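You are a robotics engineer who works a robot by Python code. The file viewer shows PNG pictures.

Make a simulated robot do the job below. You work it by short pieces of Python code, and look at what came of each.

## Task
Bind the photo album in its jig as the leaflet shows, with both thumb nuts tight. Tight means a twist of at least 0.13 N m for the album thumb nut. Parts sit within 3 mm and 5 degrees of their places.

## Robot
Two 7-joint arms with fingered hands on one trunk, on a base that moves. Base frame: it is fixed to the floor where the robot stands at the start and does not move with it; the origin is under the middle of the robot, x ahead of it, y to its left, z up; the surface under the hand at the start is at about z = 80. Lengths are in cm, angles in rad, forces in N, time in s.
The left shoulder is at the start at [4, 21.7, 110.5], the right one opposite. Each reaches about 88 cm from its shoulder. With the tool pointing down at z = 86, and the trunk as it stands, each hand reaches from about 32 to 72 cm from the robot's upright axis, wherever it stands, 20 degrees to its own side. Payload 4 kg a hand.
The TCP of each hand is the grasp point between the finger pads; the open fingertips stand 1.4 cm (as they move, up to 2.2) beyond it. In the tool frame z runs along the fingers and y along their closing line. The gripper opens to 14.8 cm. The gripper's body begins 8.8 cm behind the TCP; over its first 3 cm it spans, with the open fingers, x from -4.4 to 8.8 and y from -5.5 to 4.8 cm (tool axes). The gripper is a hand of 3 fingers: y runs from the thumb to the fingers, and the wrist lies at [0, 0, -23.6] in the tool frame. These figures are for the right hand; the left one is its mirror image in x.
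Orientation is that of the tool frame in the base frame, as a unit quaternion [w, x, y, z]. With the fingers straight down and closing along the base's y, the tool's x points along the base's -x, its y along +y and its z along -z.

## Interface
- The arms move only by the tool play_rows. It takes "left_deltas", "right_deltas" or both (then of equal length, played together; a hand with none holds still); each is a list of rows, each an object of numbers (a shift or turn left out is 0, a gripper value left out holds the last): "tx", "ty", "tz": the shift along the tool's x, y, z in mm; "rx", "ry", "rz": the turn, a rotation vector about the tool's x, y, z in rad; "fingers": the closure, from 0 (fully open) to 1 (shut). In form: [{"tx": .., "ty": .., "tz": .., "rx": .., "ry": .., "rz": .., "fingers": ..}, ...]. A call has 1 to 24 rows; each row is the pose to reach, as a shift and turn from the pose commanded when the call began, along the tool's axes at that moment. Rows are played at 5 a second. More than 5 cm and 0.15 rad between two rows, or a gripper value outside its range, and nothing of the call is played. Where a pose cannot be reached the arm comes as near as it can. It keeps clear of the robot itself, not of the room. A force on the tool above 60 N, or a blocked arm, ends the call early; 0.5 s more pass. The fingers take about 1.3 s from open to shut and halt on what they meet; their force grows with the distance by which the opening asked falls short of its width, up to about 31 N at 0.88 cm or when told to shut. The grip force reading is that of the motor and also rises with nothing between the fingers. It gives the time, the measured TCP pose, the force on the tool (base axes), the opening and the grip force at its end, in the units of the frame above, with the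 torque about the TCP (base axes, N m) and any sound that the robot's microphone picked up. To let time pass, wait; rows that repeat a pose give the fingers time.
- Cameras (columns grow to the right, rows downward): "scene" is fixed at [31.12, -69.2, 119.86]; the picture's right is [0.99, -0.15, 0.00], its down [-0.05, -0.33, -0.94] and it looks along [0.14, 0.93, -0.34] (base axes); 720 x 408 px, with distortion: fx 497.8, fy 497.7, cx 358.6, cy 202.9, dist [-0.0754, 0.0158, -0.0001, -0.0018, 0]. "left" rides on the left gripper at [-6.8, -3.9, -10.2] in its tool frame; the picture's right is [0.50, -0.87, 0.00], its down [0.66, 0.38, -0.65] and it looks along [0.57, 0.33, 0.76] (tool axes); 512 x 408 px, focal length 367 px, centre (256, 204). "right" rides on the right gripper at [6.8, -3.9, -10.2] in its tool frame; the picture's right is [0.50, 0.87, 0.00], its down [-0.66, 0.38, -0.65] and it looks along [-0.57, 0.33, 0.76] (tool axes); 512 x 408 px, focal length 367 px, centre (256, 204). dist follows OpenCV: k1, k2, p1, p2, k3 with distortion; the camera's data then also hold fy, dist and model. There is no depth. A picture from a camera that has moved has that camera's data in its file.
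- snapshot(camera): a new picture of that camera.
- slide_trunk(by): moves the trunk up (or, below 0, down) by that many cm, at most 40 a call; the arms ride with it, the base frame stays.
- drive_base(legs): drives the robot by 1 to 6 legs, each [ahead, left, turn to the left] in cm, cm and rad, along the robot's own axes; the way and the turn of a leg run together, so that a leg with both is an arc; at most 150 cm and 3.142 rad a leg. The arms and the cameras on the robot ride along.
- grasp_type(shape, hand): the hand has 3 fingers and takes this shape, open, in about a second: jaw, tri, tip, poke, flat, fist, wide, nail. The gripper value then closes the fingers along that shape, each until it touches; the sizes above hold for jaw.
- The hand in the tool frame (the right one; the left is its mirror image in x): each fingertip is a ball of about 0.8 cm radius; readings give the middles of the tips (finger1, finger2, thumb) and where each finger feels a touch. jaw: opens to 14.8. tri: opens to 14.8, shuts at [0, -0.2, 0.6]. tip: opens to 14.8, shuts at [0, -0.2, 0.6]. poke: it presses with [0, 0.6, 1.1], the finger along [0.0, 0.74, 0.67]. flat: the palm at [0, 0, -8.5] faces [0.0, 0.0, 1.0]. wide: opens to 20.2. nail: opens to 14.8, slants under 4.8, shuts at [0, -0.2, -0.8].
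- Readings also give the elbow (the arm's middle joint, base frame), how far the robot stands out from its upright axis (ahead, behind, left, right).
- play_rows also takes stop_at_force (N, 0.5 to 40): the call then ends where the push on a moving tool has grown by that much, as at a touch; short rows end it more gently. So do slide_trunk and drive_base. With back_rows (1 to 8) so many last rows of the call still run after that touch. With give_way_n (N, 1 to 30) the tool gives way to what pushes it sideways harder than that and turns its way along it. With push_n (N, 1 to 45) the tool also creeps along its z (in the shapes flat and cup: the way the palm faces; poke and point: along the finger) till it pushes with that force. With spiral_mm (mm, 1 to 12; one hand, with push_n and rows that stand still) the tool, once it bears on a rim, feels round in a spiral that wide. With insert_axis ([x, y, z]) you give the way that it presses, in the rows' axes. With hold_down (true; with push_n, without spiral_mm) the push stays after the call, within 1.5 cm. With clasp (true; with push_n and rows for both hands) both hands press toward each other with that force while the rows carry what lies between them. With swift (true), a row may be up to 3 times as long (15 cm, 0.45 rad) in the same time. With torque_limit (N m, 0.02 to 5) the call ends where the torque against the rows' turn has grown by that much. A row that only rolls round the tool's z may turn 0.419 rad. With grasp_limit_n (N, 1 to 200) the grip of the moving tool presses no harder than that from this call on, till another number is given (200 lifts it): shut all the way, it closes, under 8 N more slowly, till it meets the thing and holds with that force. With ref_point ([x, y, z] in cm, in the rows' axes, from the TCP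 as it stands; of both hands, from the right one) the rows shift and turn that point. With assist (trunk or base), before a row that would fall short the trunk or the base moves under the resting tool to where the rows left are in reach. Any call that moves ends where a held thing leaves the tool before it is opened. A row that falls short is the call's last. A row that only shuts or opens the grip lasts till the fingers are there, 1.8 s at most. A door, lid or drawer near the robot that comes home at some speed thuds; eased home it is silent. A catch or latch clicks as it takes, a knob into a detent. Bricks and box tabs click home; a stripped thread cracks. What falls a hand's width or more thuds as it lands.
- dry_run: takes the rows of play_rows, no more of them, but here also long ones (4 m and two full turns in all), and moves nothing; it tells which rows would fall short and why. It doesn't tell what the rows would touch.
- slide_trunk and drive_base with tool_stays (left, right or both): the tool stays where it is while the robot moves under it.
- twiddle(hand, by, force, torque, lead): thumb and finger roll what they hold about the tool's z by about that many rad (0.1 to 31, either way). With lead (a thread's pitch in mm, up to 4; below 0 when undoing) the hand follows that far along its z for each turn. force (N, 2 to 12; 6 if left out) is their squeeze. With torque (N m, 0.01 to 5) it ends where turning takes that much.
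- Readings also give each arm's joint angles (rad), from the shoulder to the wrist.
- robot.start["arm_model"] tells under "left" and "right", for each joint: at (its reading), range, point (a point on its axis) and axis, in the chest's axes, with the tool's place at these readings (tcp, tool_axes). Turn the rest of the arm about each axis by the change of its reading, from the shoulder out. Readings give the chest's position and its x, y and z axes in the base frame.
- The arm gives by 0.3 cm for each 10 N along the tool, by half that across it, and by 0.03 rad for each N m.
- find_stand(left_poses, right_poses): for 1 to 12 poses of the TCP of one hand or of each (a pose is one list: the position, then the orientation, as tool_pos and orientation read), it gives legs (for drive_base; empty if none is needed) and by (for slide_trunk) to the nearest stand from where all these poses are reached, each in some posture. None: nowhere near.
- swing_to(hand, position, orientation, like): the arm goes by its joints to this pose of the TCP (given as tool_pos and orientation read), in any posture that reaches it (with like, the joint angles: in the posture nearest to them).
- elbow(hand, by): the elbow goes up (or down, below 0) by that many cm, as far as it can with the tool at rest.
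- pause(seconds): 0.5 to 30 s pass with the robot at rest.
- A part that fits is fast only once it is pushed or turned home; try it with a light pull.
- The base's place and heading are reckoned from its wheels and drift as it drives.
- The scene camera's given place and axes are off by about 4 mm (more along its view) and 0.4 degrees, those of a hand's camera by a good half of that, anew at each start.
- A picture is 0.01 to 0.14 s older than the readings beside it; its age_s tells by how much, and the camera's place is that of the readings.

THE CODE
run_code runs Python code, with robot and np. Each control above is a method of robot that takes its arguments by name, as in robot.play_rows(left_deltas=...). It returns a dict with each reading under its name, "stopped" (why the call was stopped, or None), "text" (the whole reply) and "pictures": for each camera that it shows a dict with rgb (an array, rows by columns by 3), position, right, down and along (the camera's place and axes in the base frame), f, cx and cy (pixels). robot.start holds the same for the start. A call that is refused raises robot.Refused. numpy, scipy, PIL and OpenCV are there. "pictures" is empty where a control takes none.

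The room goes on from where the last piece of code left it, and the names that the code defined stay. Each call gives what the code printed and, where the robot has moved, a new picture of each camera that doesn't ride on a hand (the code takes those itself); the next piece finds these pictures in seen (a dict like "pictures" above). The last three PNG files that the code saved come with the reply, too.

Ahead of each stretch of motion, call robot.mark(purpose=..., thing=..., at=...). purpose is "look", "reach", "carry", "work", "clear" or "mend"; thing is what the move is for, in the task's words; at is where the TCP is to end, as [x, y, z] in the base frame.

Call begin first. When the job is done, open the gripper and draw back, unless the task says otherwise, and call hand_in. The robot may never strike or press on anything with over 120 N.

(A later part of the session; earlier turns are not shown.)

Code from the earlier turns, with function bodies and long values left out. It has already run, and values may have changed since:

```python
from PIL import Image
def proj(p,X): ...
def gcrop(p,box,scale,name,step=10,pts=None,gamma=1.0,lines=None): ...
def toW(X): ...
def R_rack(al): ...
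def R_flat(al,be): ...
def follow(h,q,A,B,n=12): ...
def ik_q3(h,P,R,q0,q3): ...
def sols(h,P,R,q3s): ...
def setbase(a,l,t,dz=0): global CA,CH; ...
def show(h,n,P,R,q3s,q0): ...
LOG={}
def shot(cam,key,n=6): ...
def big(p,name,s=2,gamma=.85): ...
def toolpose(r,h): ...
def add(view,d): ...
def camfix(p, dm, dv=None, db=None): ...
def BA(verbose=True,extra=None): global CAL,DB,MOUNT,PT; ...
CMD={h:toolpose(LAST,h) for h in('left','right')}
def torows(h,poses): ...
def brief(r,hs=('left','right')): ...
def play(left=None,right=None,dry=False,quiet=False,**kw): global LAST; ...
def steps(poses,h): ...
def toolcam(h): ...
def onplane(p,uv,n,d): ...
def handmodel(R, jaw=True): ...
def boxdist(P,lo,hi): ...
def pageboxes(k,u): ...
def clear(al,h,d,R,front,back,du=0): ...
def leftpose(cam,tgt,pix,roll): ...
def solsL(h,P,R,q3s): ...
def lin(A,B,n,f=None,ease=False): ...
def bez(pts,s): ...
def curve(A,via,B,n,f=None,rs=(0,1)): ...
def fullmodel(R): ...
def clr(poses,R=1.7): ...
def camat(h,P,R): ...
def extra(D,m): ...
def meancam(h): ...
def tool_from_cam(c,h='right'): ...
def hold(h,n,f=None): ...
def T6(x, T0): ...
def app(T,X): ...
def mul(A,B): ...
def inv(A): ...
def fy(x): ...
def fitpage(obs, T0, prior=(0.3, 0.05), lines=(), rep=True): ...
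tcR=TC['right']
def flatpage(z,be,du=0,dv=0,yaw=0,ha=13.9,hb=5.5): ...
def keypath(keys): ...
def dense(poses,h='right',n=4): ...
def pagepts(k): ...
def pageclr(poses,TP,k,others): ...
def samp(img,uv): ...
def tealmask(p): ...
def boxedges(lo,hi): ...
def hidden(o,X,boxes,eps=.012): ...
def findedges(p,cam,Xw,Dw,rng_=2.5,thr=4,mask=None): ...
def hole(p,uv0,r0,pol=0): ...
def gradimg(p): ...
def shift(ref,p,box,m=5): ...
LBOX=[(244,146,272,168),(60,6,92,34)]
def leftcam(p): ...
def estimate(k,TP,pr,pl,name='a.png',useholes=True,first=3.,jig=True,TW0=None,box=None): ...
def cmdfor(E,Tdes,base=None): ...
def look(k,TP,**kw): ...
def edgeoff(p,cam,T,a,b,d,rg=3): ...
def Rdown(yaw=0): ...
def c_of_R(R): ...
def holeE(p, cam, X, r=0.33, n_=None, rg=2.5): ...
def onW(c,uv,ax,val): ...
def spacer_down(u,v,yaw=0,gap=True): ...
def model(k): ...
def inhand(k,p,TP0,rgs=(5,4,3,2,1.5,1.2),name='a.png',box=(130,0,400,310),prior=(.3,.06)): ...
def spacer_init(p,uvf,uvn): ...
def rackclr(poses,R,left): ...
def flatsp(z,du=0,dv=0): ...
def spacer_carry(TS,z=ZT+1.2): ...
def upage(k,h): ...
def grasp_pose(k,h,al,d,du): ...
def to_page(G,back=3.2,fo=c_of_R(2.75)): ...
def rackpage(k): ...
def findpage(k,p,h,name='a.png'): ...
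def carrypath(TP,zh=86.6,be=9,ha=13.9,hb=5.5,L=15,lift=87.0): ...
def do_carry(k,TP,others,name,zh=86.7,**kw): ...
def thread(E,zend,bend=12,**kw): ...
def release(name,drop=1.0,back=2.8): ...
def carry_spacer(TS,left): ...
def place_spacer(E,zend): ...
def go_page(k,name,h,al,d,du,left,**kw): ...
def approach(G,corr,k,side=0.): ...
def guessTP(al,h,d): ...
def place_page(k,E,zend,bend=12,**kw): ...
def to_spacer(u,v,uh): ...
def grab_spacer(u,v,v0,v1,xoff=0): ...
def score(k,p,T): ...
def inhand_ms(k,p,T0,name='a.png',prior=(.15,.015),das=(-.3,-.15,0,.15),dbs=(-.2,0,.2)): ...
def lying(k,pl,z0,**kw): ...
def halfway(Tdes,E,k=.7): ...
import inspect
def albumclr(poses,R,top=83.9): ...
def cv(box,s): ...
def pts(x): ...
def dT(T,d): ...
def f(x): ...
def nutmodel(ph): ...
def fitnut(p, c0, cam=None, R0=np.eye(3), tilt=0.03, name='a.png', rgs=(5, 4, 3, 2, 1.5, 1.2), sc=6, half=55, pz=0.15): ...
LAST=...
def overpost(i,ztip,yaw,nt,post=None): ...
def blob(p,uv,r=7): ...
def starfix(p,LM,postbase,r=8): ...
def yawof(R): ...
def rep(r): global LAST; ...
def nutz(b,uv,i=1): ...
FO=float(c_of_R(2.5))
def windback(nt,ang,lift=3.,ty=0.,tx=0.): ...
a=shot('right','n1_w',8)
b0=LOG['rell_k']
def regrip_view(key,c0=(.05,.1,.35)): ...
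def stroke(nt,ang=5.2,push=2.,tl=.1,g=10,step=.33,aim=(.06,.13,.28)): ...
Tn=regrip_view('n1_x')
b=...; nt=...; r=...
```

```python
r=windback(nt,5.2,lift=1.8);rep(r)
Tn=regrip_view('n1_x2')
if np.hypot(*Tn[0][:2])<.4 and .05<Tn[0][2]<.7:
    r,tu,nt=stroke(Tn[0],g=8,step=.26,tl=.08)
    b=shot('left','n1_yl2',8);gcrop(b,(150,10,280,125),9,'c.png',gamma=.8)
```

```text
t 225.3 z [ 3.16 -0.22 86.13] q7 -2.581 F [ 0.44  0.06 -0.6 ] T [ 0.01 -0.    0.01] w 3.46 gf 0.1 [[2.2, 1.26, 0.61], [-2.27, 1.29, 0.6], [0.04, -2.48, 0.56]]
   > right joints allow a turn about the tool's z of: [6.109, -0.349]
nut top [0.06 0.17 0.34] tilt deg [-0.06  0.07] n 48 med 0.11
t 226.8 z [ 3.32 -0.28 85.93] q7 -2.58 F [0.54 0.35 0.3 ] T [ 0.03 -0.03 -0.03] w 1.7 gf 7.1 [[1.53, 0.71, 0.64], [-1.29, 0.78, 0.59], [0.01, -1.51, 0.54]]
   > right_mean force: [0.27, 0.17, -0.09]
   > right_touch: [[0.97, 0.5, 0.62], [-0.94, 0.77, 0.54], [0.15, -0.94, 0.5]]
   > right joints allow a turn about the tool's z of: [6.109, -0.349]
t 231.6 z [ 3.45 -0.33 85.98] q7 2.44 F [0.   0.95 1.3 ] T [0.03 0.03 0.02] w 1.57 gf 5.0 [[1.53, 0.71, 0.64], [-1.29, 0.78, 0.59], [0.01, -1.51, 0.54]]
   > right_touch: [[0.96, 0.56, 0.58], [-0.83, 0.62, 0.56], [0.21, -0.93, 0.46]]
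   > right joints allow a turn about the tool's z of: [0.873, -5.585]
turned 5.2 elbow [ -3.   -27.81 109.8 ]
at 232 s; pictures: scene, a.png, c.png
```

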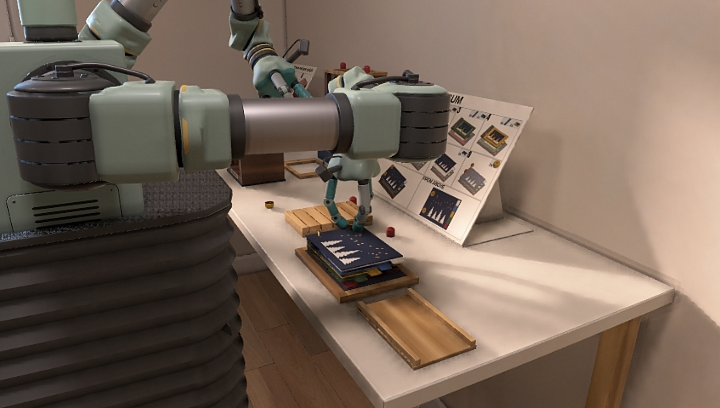

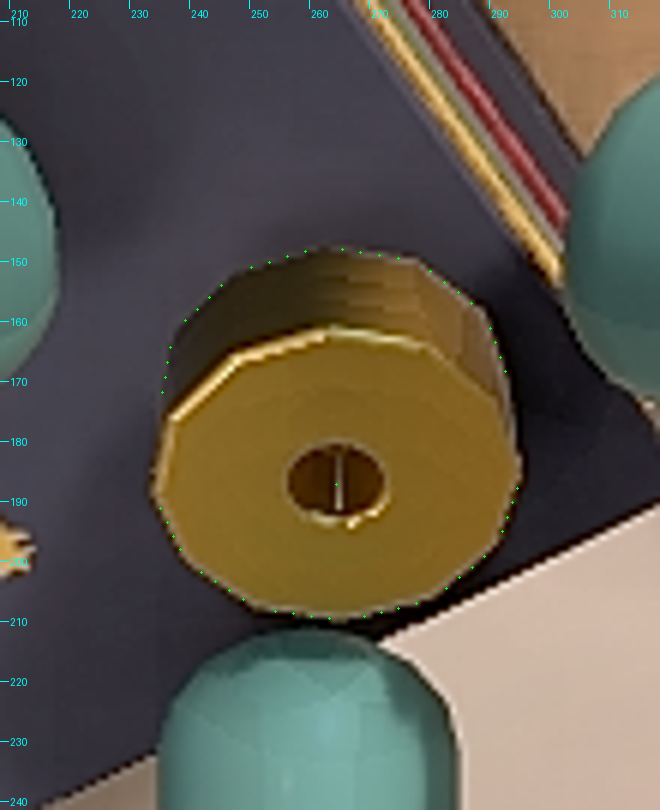

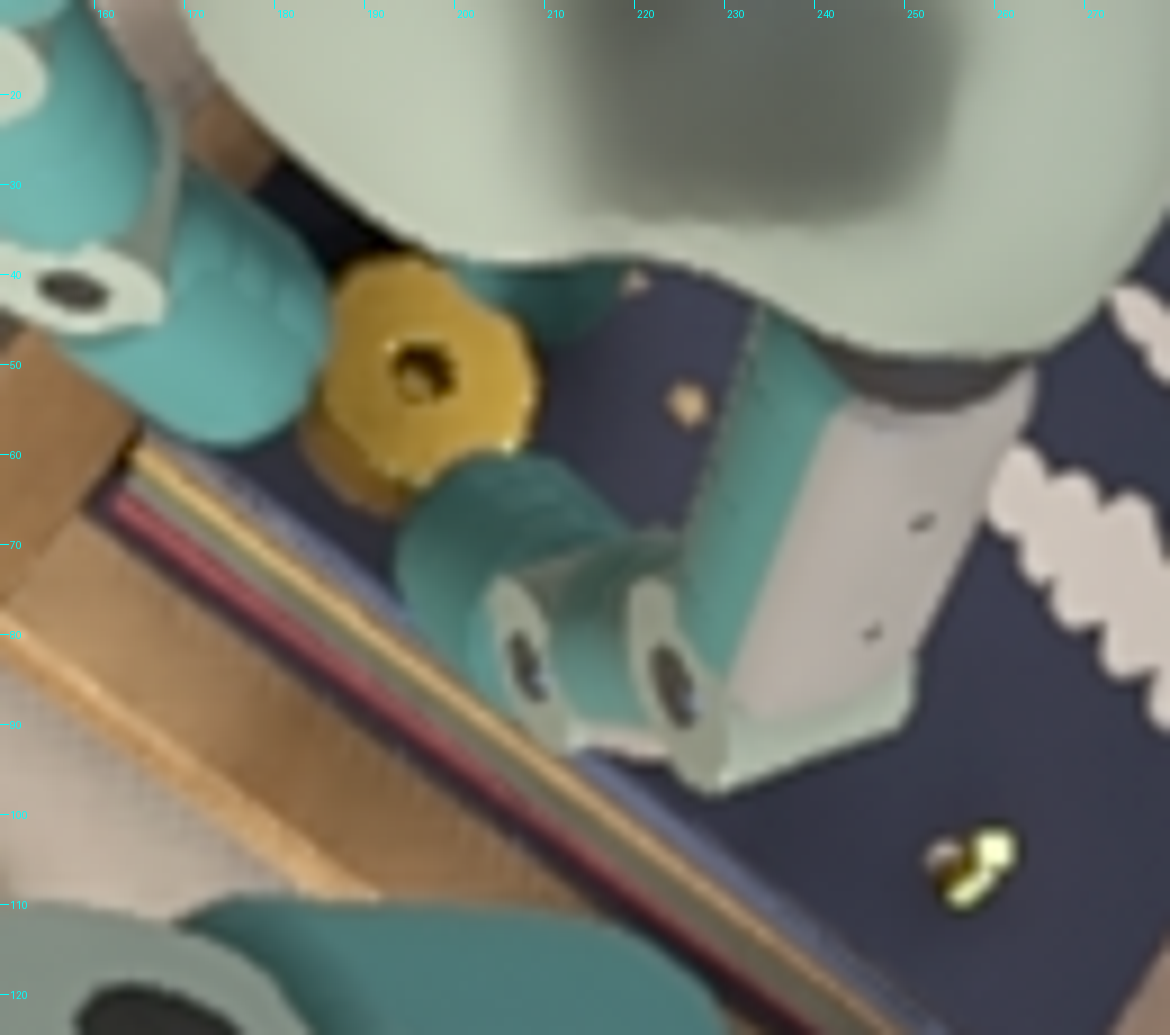

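```python
def run_down(nt,last,nmax,tag,left=True):
    for i in range(nmax):
        r=windback(nt,last,lift=1.5)
        rep(r);Tn=regrip_view('%s_%d'%(tag,len(LOG)))
        if not(np.hypot(*Tn[0][:2])<.45 and .0<Tn[0][2]<.75):print('odd');return r,nt,None
        r,tu,nt=stroke(Tn[0],ang=5.2,g=9,step=.27,tl=.08)
        if r['stopped']:return r,nt,tu
        last=5.2
    return r,nt,last
r,nt,tu=run_down(nt,5.2,2,'n1')
b=shot('left','n1_yl3',8);gcrop(b,(150,10,280,125),9,'c.png',gamma=.8)
```

```text
t 235.5 z [ 3.18 -0.34 86.09] q7 -2.585 F [-0.38 -0.19 -0.4 ] T [-0.03 -0.01 -0.01] w 3.63 gf 0.1 [[2.27, 1.27, 0.59], [-2.18, 1.31, 0.58], [-0.04, -2.41, 0.63]]
   > right joints allow a turn about the tool's z of: [6.109, -0.349]
nut top [0.06 0.15 0.42] tilt deg [0.08 0.14] n 48 med 0.12
t 237.1 z [ 3.18 -0.21 85.82] q7 -2.58 F [ 0.41  0.28 -0.4 ] T [0.01 0.01 0.  ] w 1.68 gf 8.8 [[1.48, 0.78, 0.64], [-1.51, 0.79, 0.62], [0.0, -1.36, 0.48]]
   > right_mean force: [0.15, 0.62, 0.09]
   > right_touch: [[0.84, 0.76, 0.61], [-0.99, 0.51, 0.67], [-0.08, -0.89, 0.49]]
   > right joints allow a turn about the tool's z of: [6.109, -0.349]
t 241.8 z [ 3.46 -0.09 85.59] q7 2.478 F [-1.92  1.18  1.7 ] T [ 0.08 -0.06  0.06] w 1.62 gf 9.0 [[1.16, 0.56, 0.38], [-1.17, 0.7, 0.48], [0.05, -1.18, 0.36]]
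   > right_touch: [[1.04, 0.39, 0.37], [-1.09, 0.52, 0.61], [-0.1, -0.89, 0.44]]
   > right joints allow a turn about the tool's z of: [0.873, -5.585]
turned 5.2 elbow [ -3.17 -27.54 110.65]
t 245.5 z [ 3.15 -0.23 85.7 ] q7 -2.573 F [ 0.09 -0.66  1.8 ] T [-0.02  0.03 -0.02] w 3.57 gf 0.0 [[2.21, 1.12, 0.64], [-2.27, 1.31, 0.62], [-0.01, -2.65, 0.54]]
   > right_touch: [-, [-2.06, 1.22, 1.53], [0.19, -2.78, 1.48]]
   > right joints allow a turn about the tool's z of: [6.109, -0.349]
nut top [-0.05  0.19  0.13] tilt deg [-0.03  0.17] n 45 med 0.15
t 246.7 z [ 3.32 -0.37 85.79] q7 -2.574 F [-0.85  0.29 -0.1 ] T [ 0.01 -0.    0.  ] w 1.72 gf 7.7 [[1.61, 0.89, 0.55], [-1.63, 0.87, 0.54], [-0.02, -1.53, 0.58]]
   > right_mean force: [0.08, -0.01, 0.31]
   > right_touch: [[0.95, 0.5, 0.59], [-0.9, 0.77, 0.64], [0.19, -0.84, 0.62]]
   > right joints allow a turn about the tool's z of: [6.109, -0.349]
t 250.4 z [ 3.51 -0.62 85.47] q7 1.028 F [-2.68 -5.11  3.4 ] T [-0.04  0.01 -0.01] w 1.25 gf 8.9 [[0.76, 0.19, 0.31], [-0.61, 1.16, 0.4], [-0.02, -1.17, 0.37]]
   > right_touch: [[0.64, 0.17, 0.31], [-0.62, 0.99, 0.45], [-0.06, -0.94, 0.61]]
   > right joints allow a turn about the tool's z of: [2.443, -4.014]
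   > stopped in row 16 (right hand): the torque grew by the amount asked; the commanded pose is now the measured one
turned 3.66 elbow [ -3.42 -26.73 114.97]
at 250 s; pictures: scene, a.png, c.png
```

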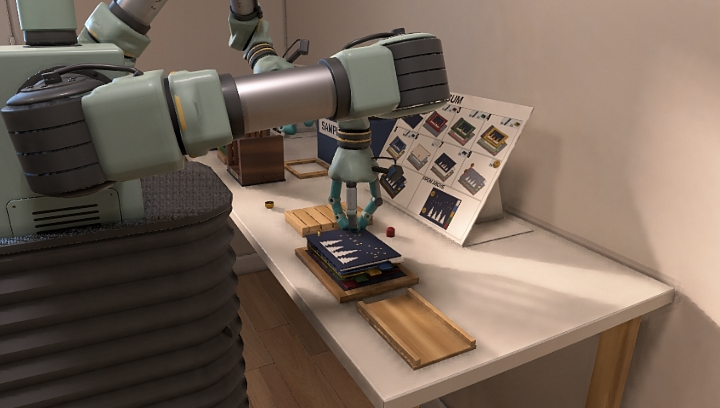

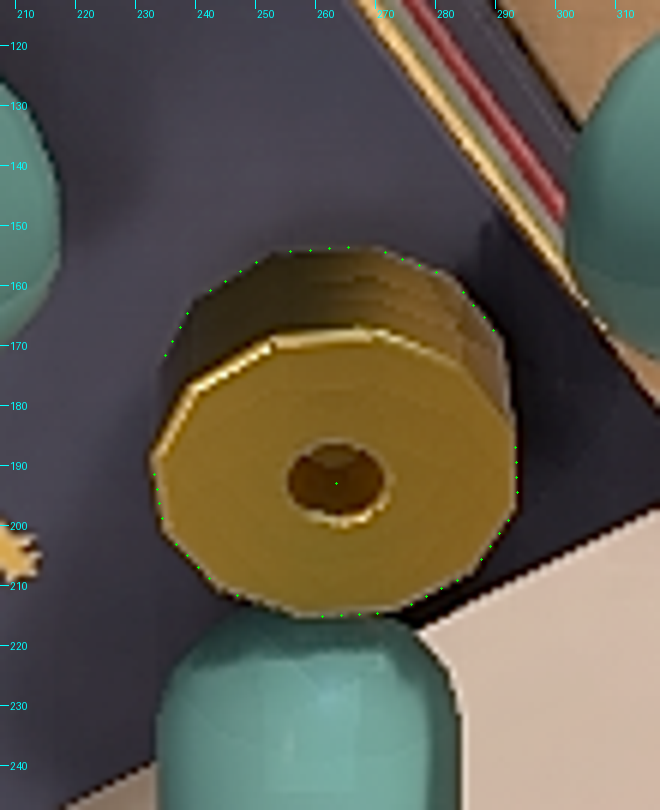

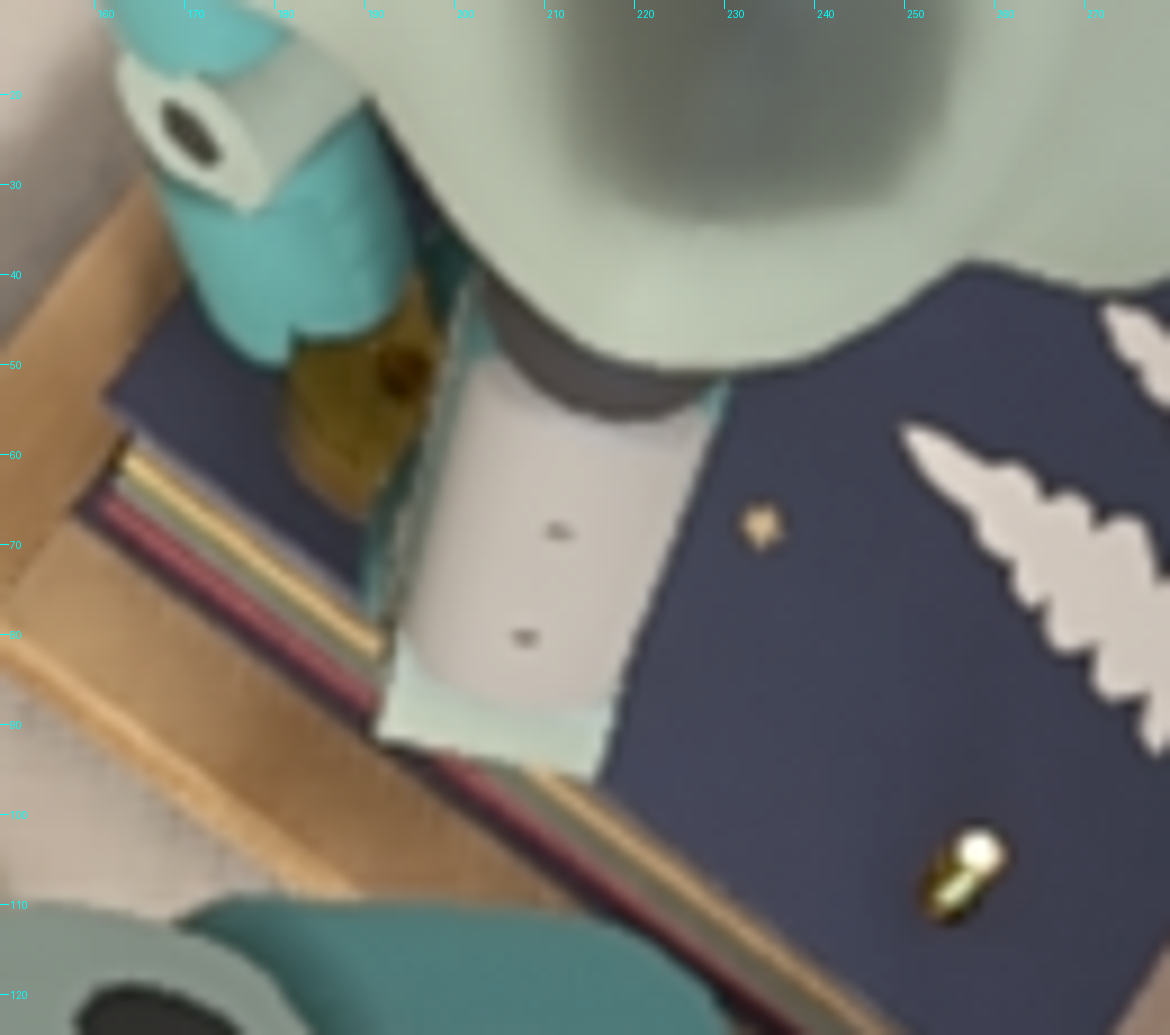

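```python
a=shot('right','n1_z',8);big(a,'b.png');gcrop(a,(200,110,330,260),7,'a.png',gamma=.7)
s=shot('scene','n1_s6',8);gcrop(s,(310,200,385,250),14,'c.png',gamma=.7)
print(LAST['text'])
```

```text
time_s: 250.4
left_tool_pos: [34.36, 26.06, 103.48]
left_orientation: [0.215, 0.002, 0.913, -0.346]
left_ft_force: [0.0, -0.1, 0.3]
left_torque: [0.0, 0.02, -0.03]
left_width: 1.85
left_finger_force: 0.1
left_shape: jaw
left_fingertips: [[-1.53, 0.9, 0.63], [1.38, 0.89, 0.65], [0.0, -1.82, 0.59]]
left_joint angles: [2.538, -0.284, 2.494, 2.222, 0.771, 1.808, 2.436]
left_elbow: [20.69, 20.52, 138.43]
right_tool_pos: [44.03, 16.5, 85.47]
right_orientation: [0.002, 0.793, -0.609, 0.0]
right_ft_force: [-0.9, -5.7, 3.4]
right_torque: [-0.04, 0.0, -0.01]
right_width: 1.25
right_finger_force: 8.9
right_shape: jaw
right_fingertips: [[0.76, 0.19, 0.31], [-0.61, 1.16, 0.4], [-0.02, -1.17, 0.37]]
right_touch: [[0.64, 0.17, 0.31], [-0.62, 0.99, 0.45], [-0.06, -0.94, 0.61]]
right_joint angles: [1.719, 0.161, -1.812, 1.641, -1.92, 1.613, 1.028]
right_elbow: [45.83, -10.45, 114.97]
right joints allow a turn about the tool's z of: [2.443, -4.014]
trunk travel left (down, up): [-27.4, 23.1]
robot x, y, heading: [0.02, 0.15, 0.322]
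stands out: [53.0, 27.6, 36.9, 30.8]
chest position: [0.39, 0.03, 110.35]
chest axes: [[0.949, 0.3153, -0.0036], [-0.3153, 0.949, 0.0004], [0.0035, 0.0008, 1.0]]
stopped in row 16 (right hand): the torque grew by the amount asked; the commanded pose is now the measured one
at 250 s; pictures: b.png, a.png, c.png
```

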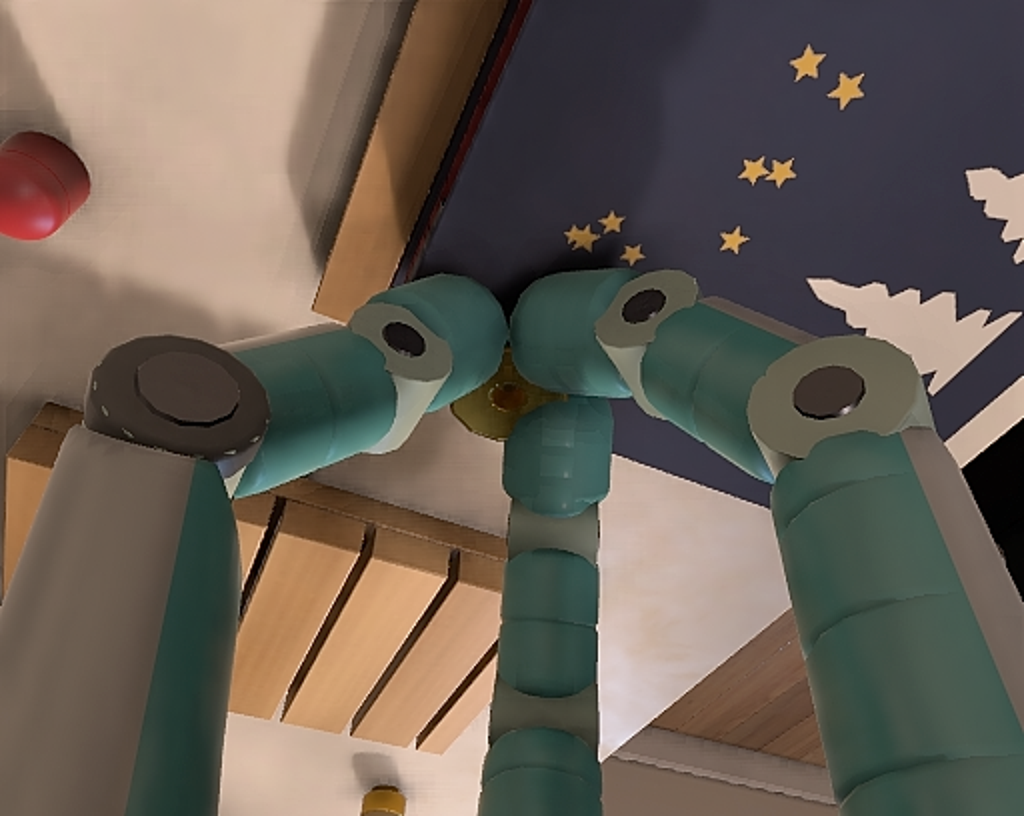

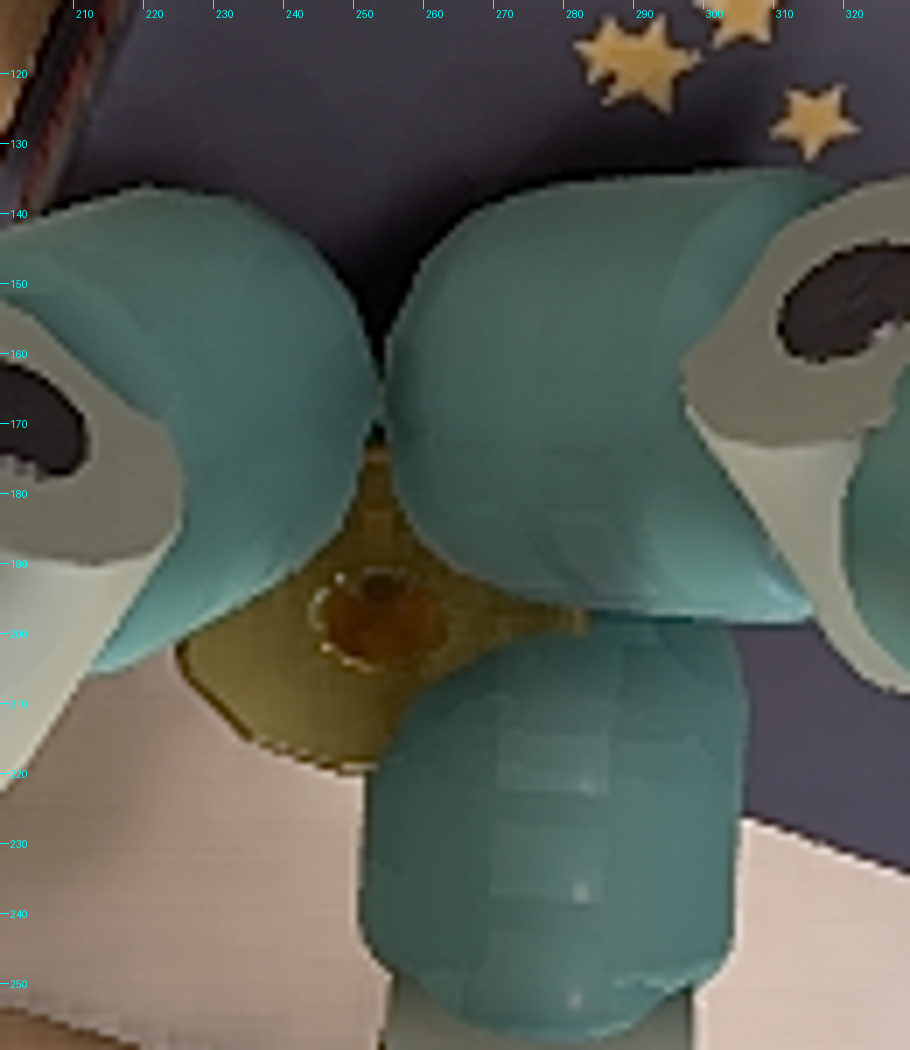

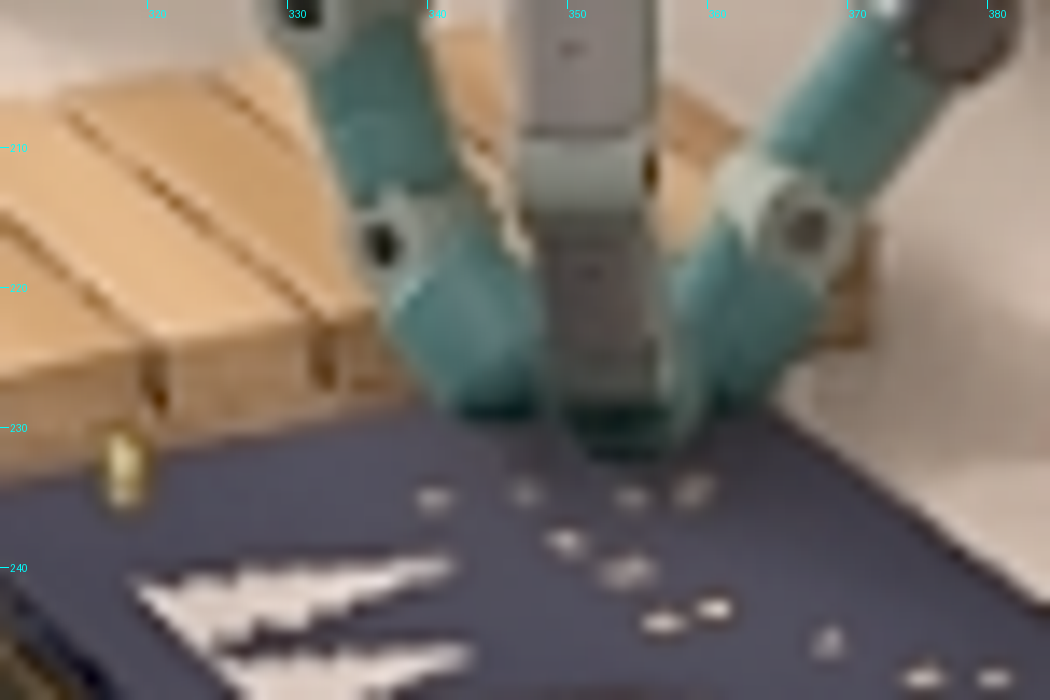

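```python
b_={'tx':-4.3,'ty':0.,'tz':-4.5}
rows=[{'tx':-1.5,'tz':-1.5,'fingers':FO},{'tx':-3.5,'tz':-3.5},dict(b_),dict(b_,rz=-.1)]+[dict(b_,rz=float(-x)) for x in np.linspace(.1,3.66,10)[1:]]
r=robot.play_rows(right_deltas=rows,ref_point=[.02,.1,0.]);rep(r)
a=shot('right','n1_aa',12);Tn=fitnut(a,[.05,.1,.35],name='a.png',pz=.3)
c=proj(tcR,Tn[0])[0];u,v=int(c[0]),int(c[1])
gcrop(a,(u-14,v-14,u+14,v+14),30,'b.png',gamma=.55,step=2,lines=[proj(tcR,app(Tn,[[r_*np.cos(t),r_*np.sin(t),z] for t in np.linspace(0,6.29,25)])) for r_,z in((.3,0),(.14,.33))])
s=shot('scene','n1_s7',12);sc=camfix(s,MOUNT['scene']);gcrop(s,(310,200,385,250),14,'c.png',gamma=.7)
```

```text
t 253.7 z [ 3.38  0.04 85.98] q7 -2.599 F [0.07 0.82 0.3 ] T [-0.02 -0.02  0.01] w 3.61 gf 0.0 [[2.17, 1.31, 0.65], [-2.23, 1.33, 0.5], [0.07, -2.5, 0.66]]
   > right joints allow a turn about the tool's z of: [6.109, -0.349]
nut top [-0.18 -0.13  0.4 ] tilt deg [-0.05  0.36] n 47 med 0.12
at 254 s; pictures: scene, a.png, b.png, c.png
```

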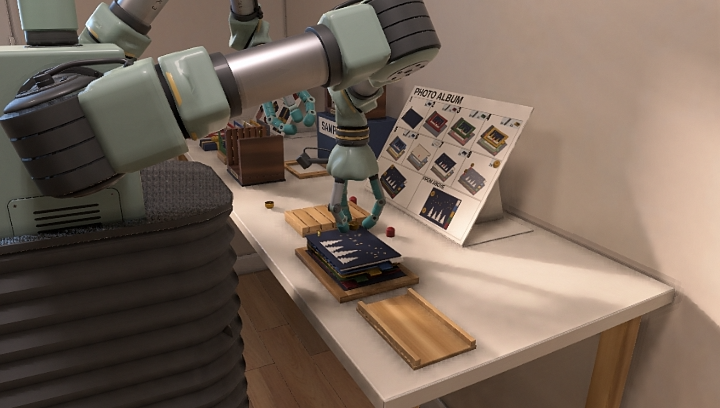

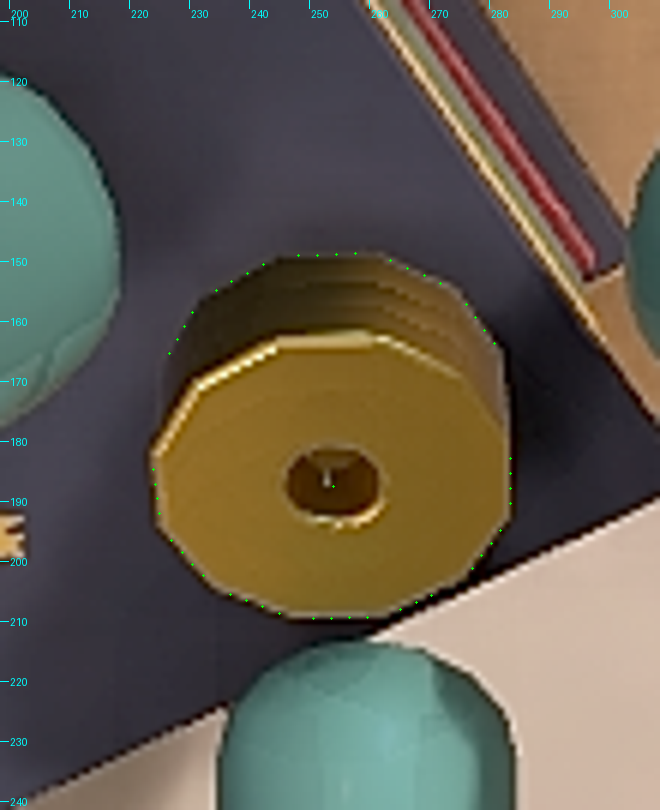

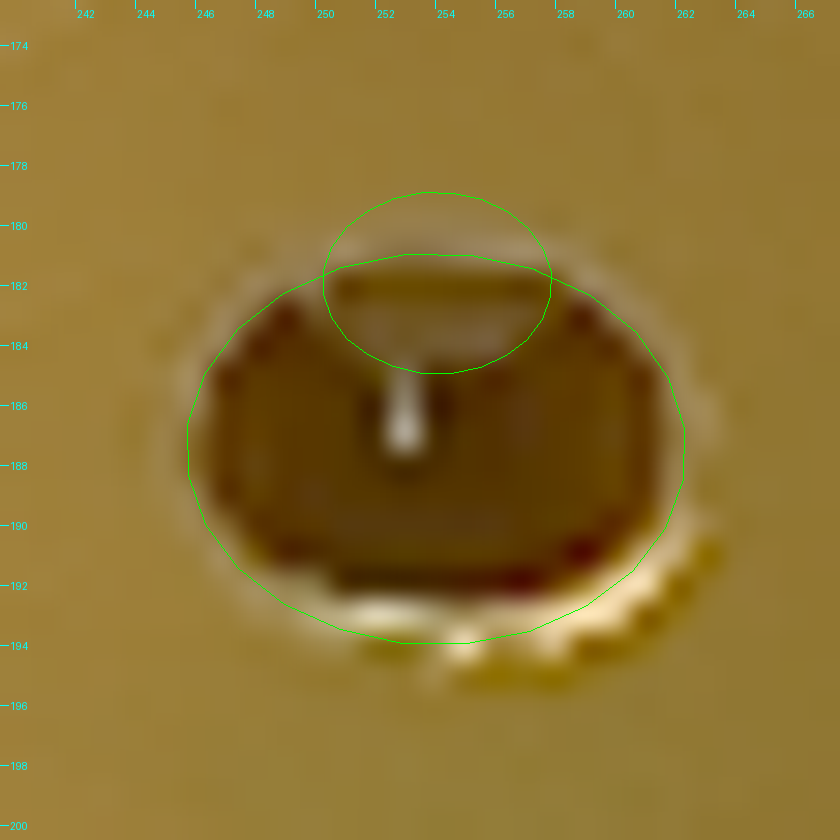

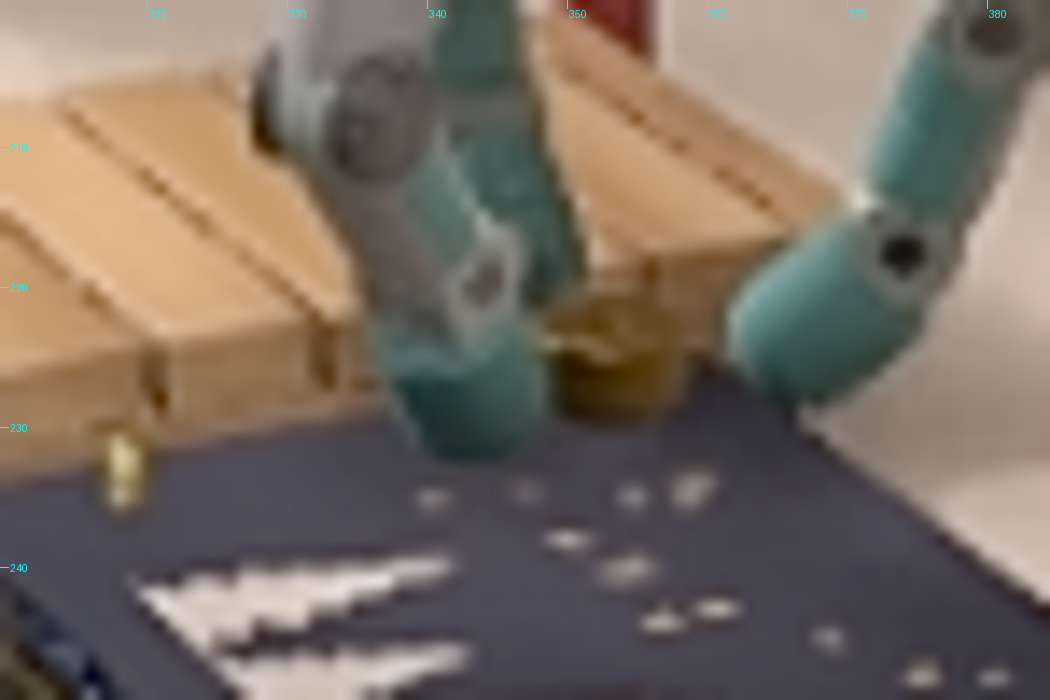

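```python
keys=[k for k in LOG if k in('n1_v','n1_x','n1_x2','n1_aa') or (k.startswith('n1_') and k[3:].isdigit())];print(keys)
ims=[]
for k in keys:
    T=fitnut(LOG[k],[0,.05,.3],name='tmp.jpg',pz=.3);c=proj(tcR,T[0])[0];u,v=int(round(c[0])),int(round(c[1]))
    print(k,'phase',np.degrees(np.arctan2(T[1][1,0],T[1][0,0]))%30)
    ims.append(gcrop(LOG[k],(u-12,v-12,u+12,v+12),20,'tmp.jpg',gamma=.55,step=50,lines=[proj(tcR,app(T,[[r_*np.cos(t),r_*np.sin(t),z] for t in np.linspace(0,6.29,25)])) for r_,z in((.14,.33),)]))
o=Image.new('RGB',(1440,960))
for i,im in enumerate(ims):o.paste(im,(480*(i%3),480*(i//3)))
o.save('a.png')
b=shot('left','n1_al',8);gcrop(b,(120,0,400,175),5,'c.png',gamma=.8);big(LOG['n1_aa'],'b.png')
```

```text
['n1_v', 'n1_x', 'n1_x2', 'n1_153', 'n1_154', 'n1_aa']
nut top [0.1  0.06 0.25] tilt deg [-0.12 -0.  ] n 46 med 0.14
n1_v phase 20.646226097583813
nut top [0.11 0.07 0.29] tilt deg [-0.13 -0.06] n 48 med 0.14
n1_x phase 18.60959061851714
nut top [0.06 0.17 0.34] tilt deg [-0.05  0.08] n 48 med 0.11
n1_x2 phase 6.146107146428079
nut top [0.07 0.15 0.42] tilt deg [0.09 0.15] n 48 med 0.12
n1_153 phase 19.79033678247523
nut top [-0.03  0.18  0.1 ] tilt deg [-0.02  0.13] n 47 med 0.13
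n1_154 phase 9.607979367673101
nut top [-0.18 -0.13  0.39] tilt deg [-0.05  0.38] n 47 med 0.13
n1_aa phase 23.159786276156105
at 254 s; pictures: a.png, c.png, b.png
```

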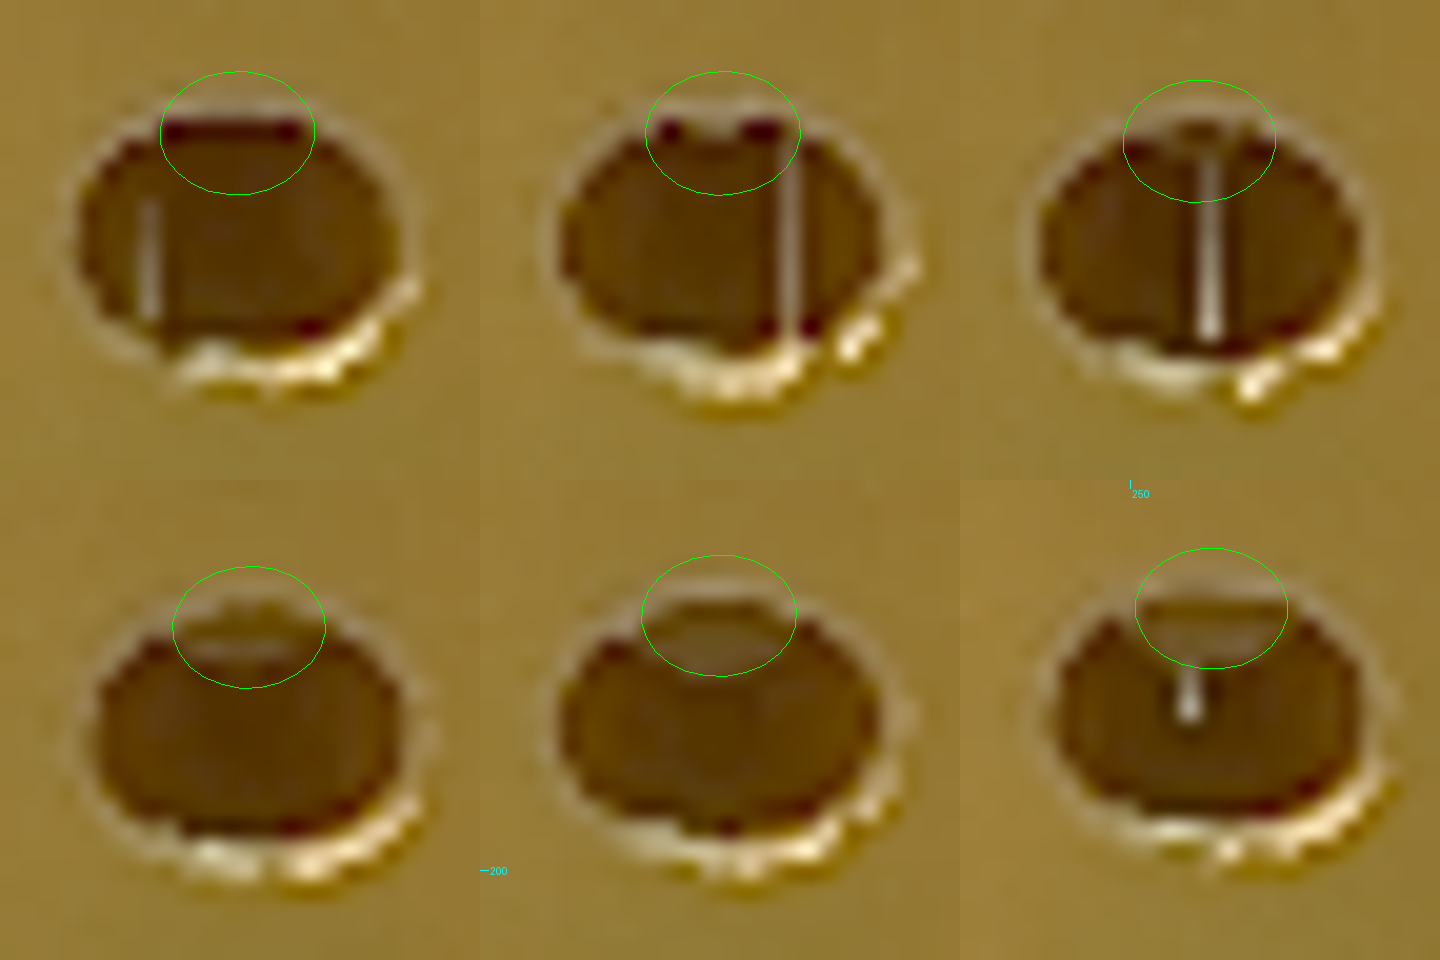

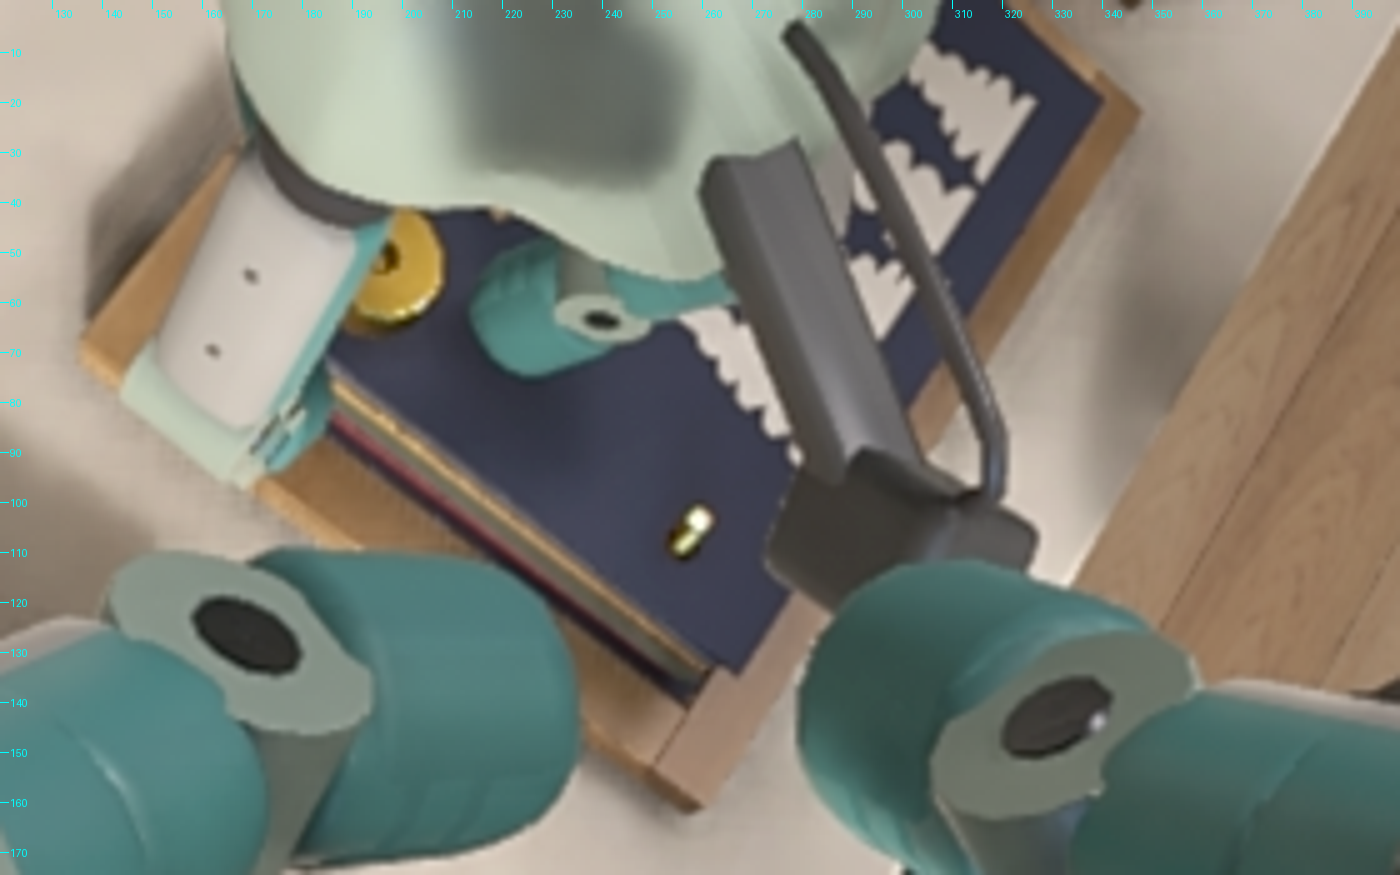

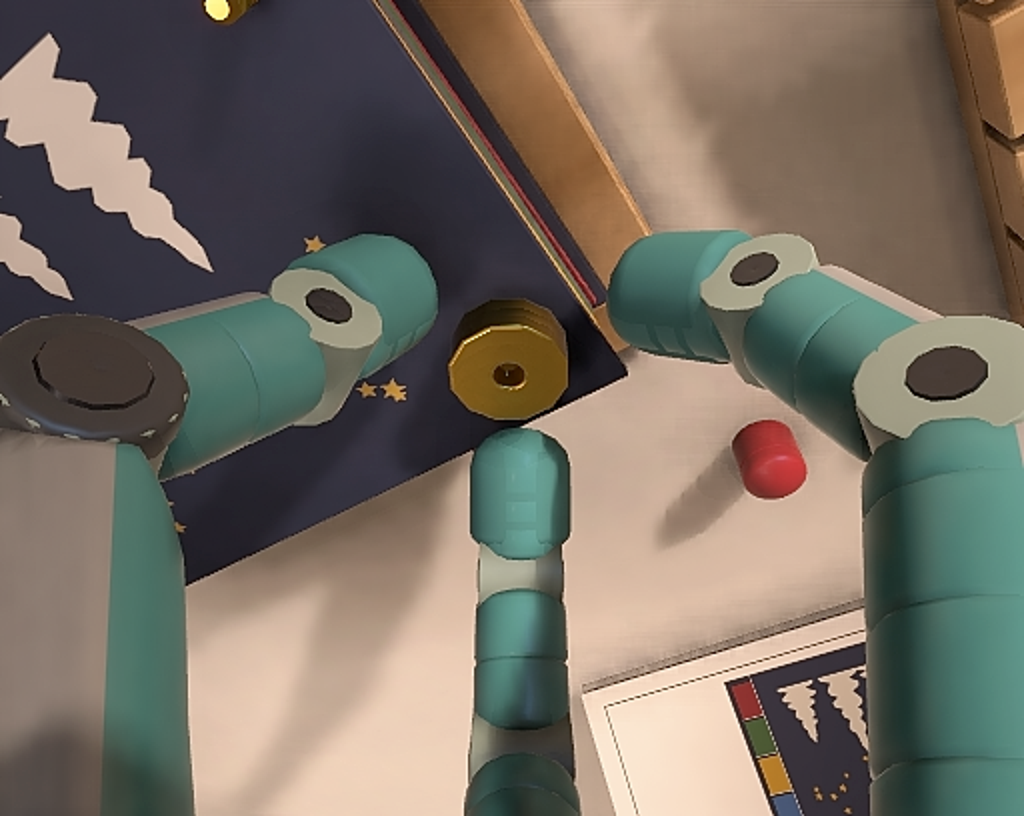

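```python
def grip(nt,g,aim=(.05,.13,.28)):
    d=(np.array(nt)-np.array(aim))*10;b_={'tx':float(d[0]),'ty':float(d[1]),'tz':float(d[2])}
    r=robot.play_rows(right_deltas=[dict(b_),dict(b_,fingers=1.0),dict(b_,fingers=1.0)],grasp_limit_n=g);rep(r);return np.array(aim)
nt=grip(Tn[0],200)
a=shot('right','n1_ab',8);Tg=fitnut(a,list(nt),name='a.png',pz=.05);print('phase',np.degrees(np.arctan2(Tg[1][1,0],Tg[1][0,0]))%30)
```

```text
t 255.4 z [ 3.19 -0.24 85.85] q7 -2.592 F [-1.42  0.16 -0.3 ] T [-0.02  0.01  0.02] w 1.76 gf 21.0 [[1.45, 0.63, 0.47], [-1.39, 0.91, 0.46], [-0.04, -1.3, 0.48]]
   > right_mean force: [-1.07, -0.03, 0.0]
   > right_touch: [[1.01, 0.58, 0.48], [-0.98, 0.69, 0.53], [-0.03, -0.82, 0.58]]
   > right joints allow a turn about the tool's z of: [6.109, -0.349]
nut top [0.01 0.2  0.28] tilt deg [0.21 0.08] n 20 med 0.1
phase 13.051001439265928
at 255 s; pictures: scene, a.png
```

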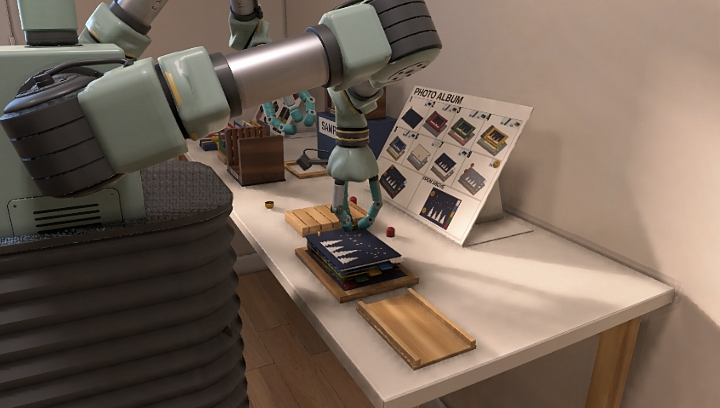

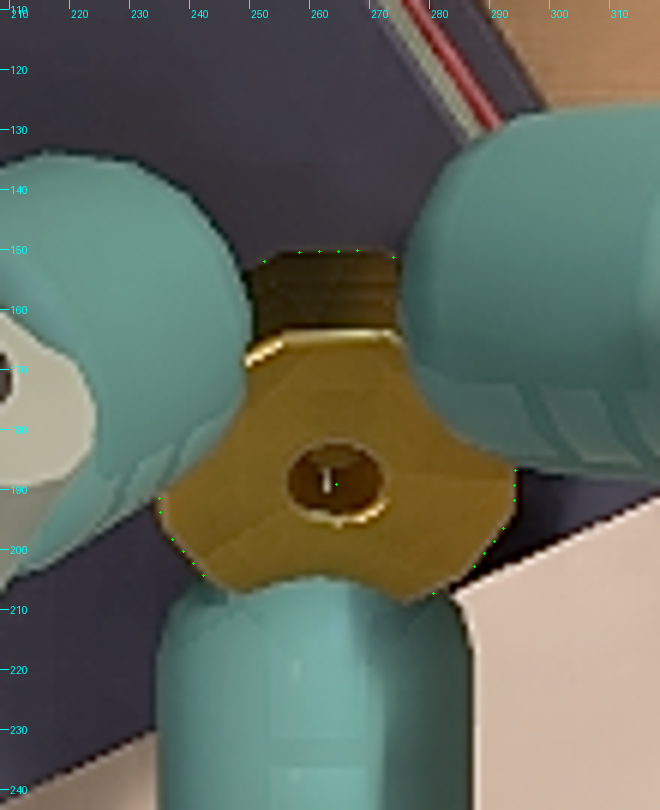

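```python
src=inspect.getsource(fitnut).replace("best=(s,x,st(x),Xv,f.d)","best=(s,x,st(x),Xv,f.d);fitnut.ph=np.degrees(ph+x[5])%30").replace("'n',len(d)","'phase',round(fitnut.ph,1),'n',len(d)")
exec(src)
fitnut(LOG['n1_ab'],list(nt),name='tmp.jpg',pz=.05)
def tighten(nt,ang,tl,step=.06):
    y0=yawof(CMD['right'][1]);n=int(np.ceil(ang/step))
    r=robot.play_rows(right_deltas=[{'rz':float(x)} for x in np.linspace(0,ang,n+1)[1:]],ref_point=[float(nt[0]),float(nt[1]),0.],torque_limit=tl);rep(r)
    print('turned deg',round((y0-yawof(CMD['right'][1])+5)%360-5,1));return r
r=tighten((.02,.17),.8,.18)
a=shot('right','n1_ac',8);Tg=fitnut(a,list(nt),name='a.png',pz=.05)
```

```text
nut top [0.01 0.2  0.28] tilt deg [0.21 0.08] phase 13.1 n 20 med 0.1
t 257.7 z [ 2.89  0.2  86.32] q7 -2.253 F [-5.94  0.22  6.8 ] T [-0.04  0.07 -0.08] w 0.08 gf 5.2 [[-0.47, 0.22, 0.03], [-1.08, -0.88, 0.33], [0.01, -0.92, 0.36]]
   > right_touch: [[-0.49, -0.34, 0.56], -, -]
   > right joints allow a turn about the tool's z of: [5.76, -0.698]
   > stopped in row 8 (right hand): the held thing left the tool; the commanded pose is now the measured one
turned deg 19.5
nut top [-0.14  0.34  0.28] tilt deg [0.1  0.04] phase 24.9 n 10 med 0.07
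at 258 s; pictures: scene, a.png
```

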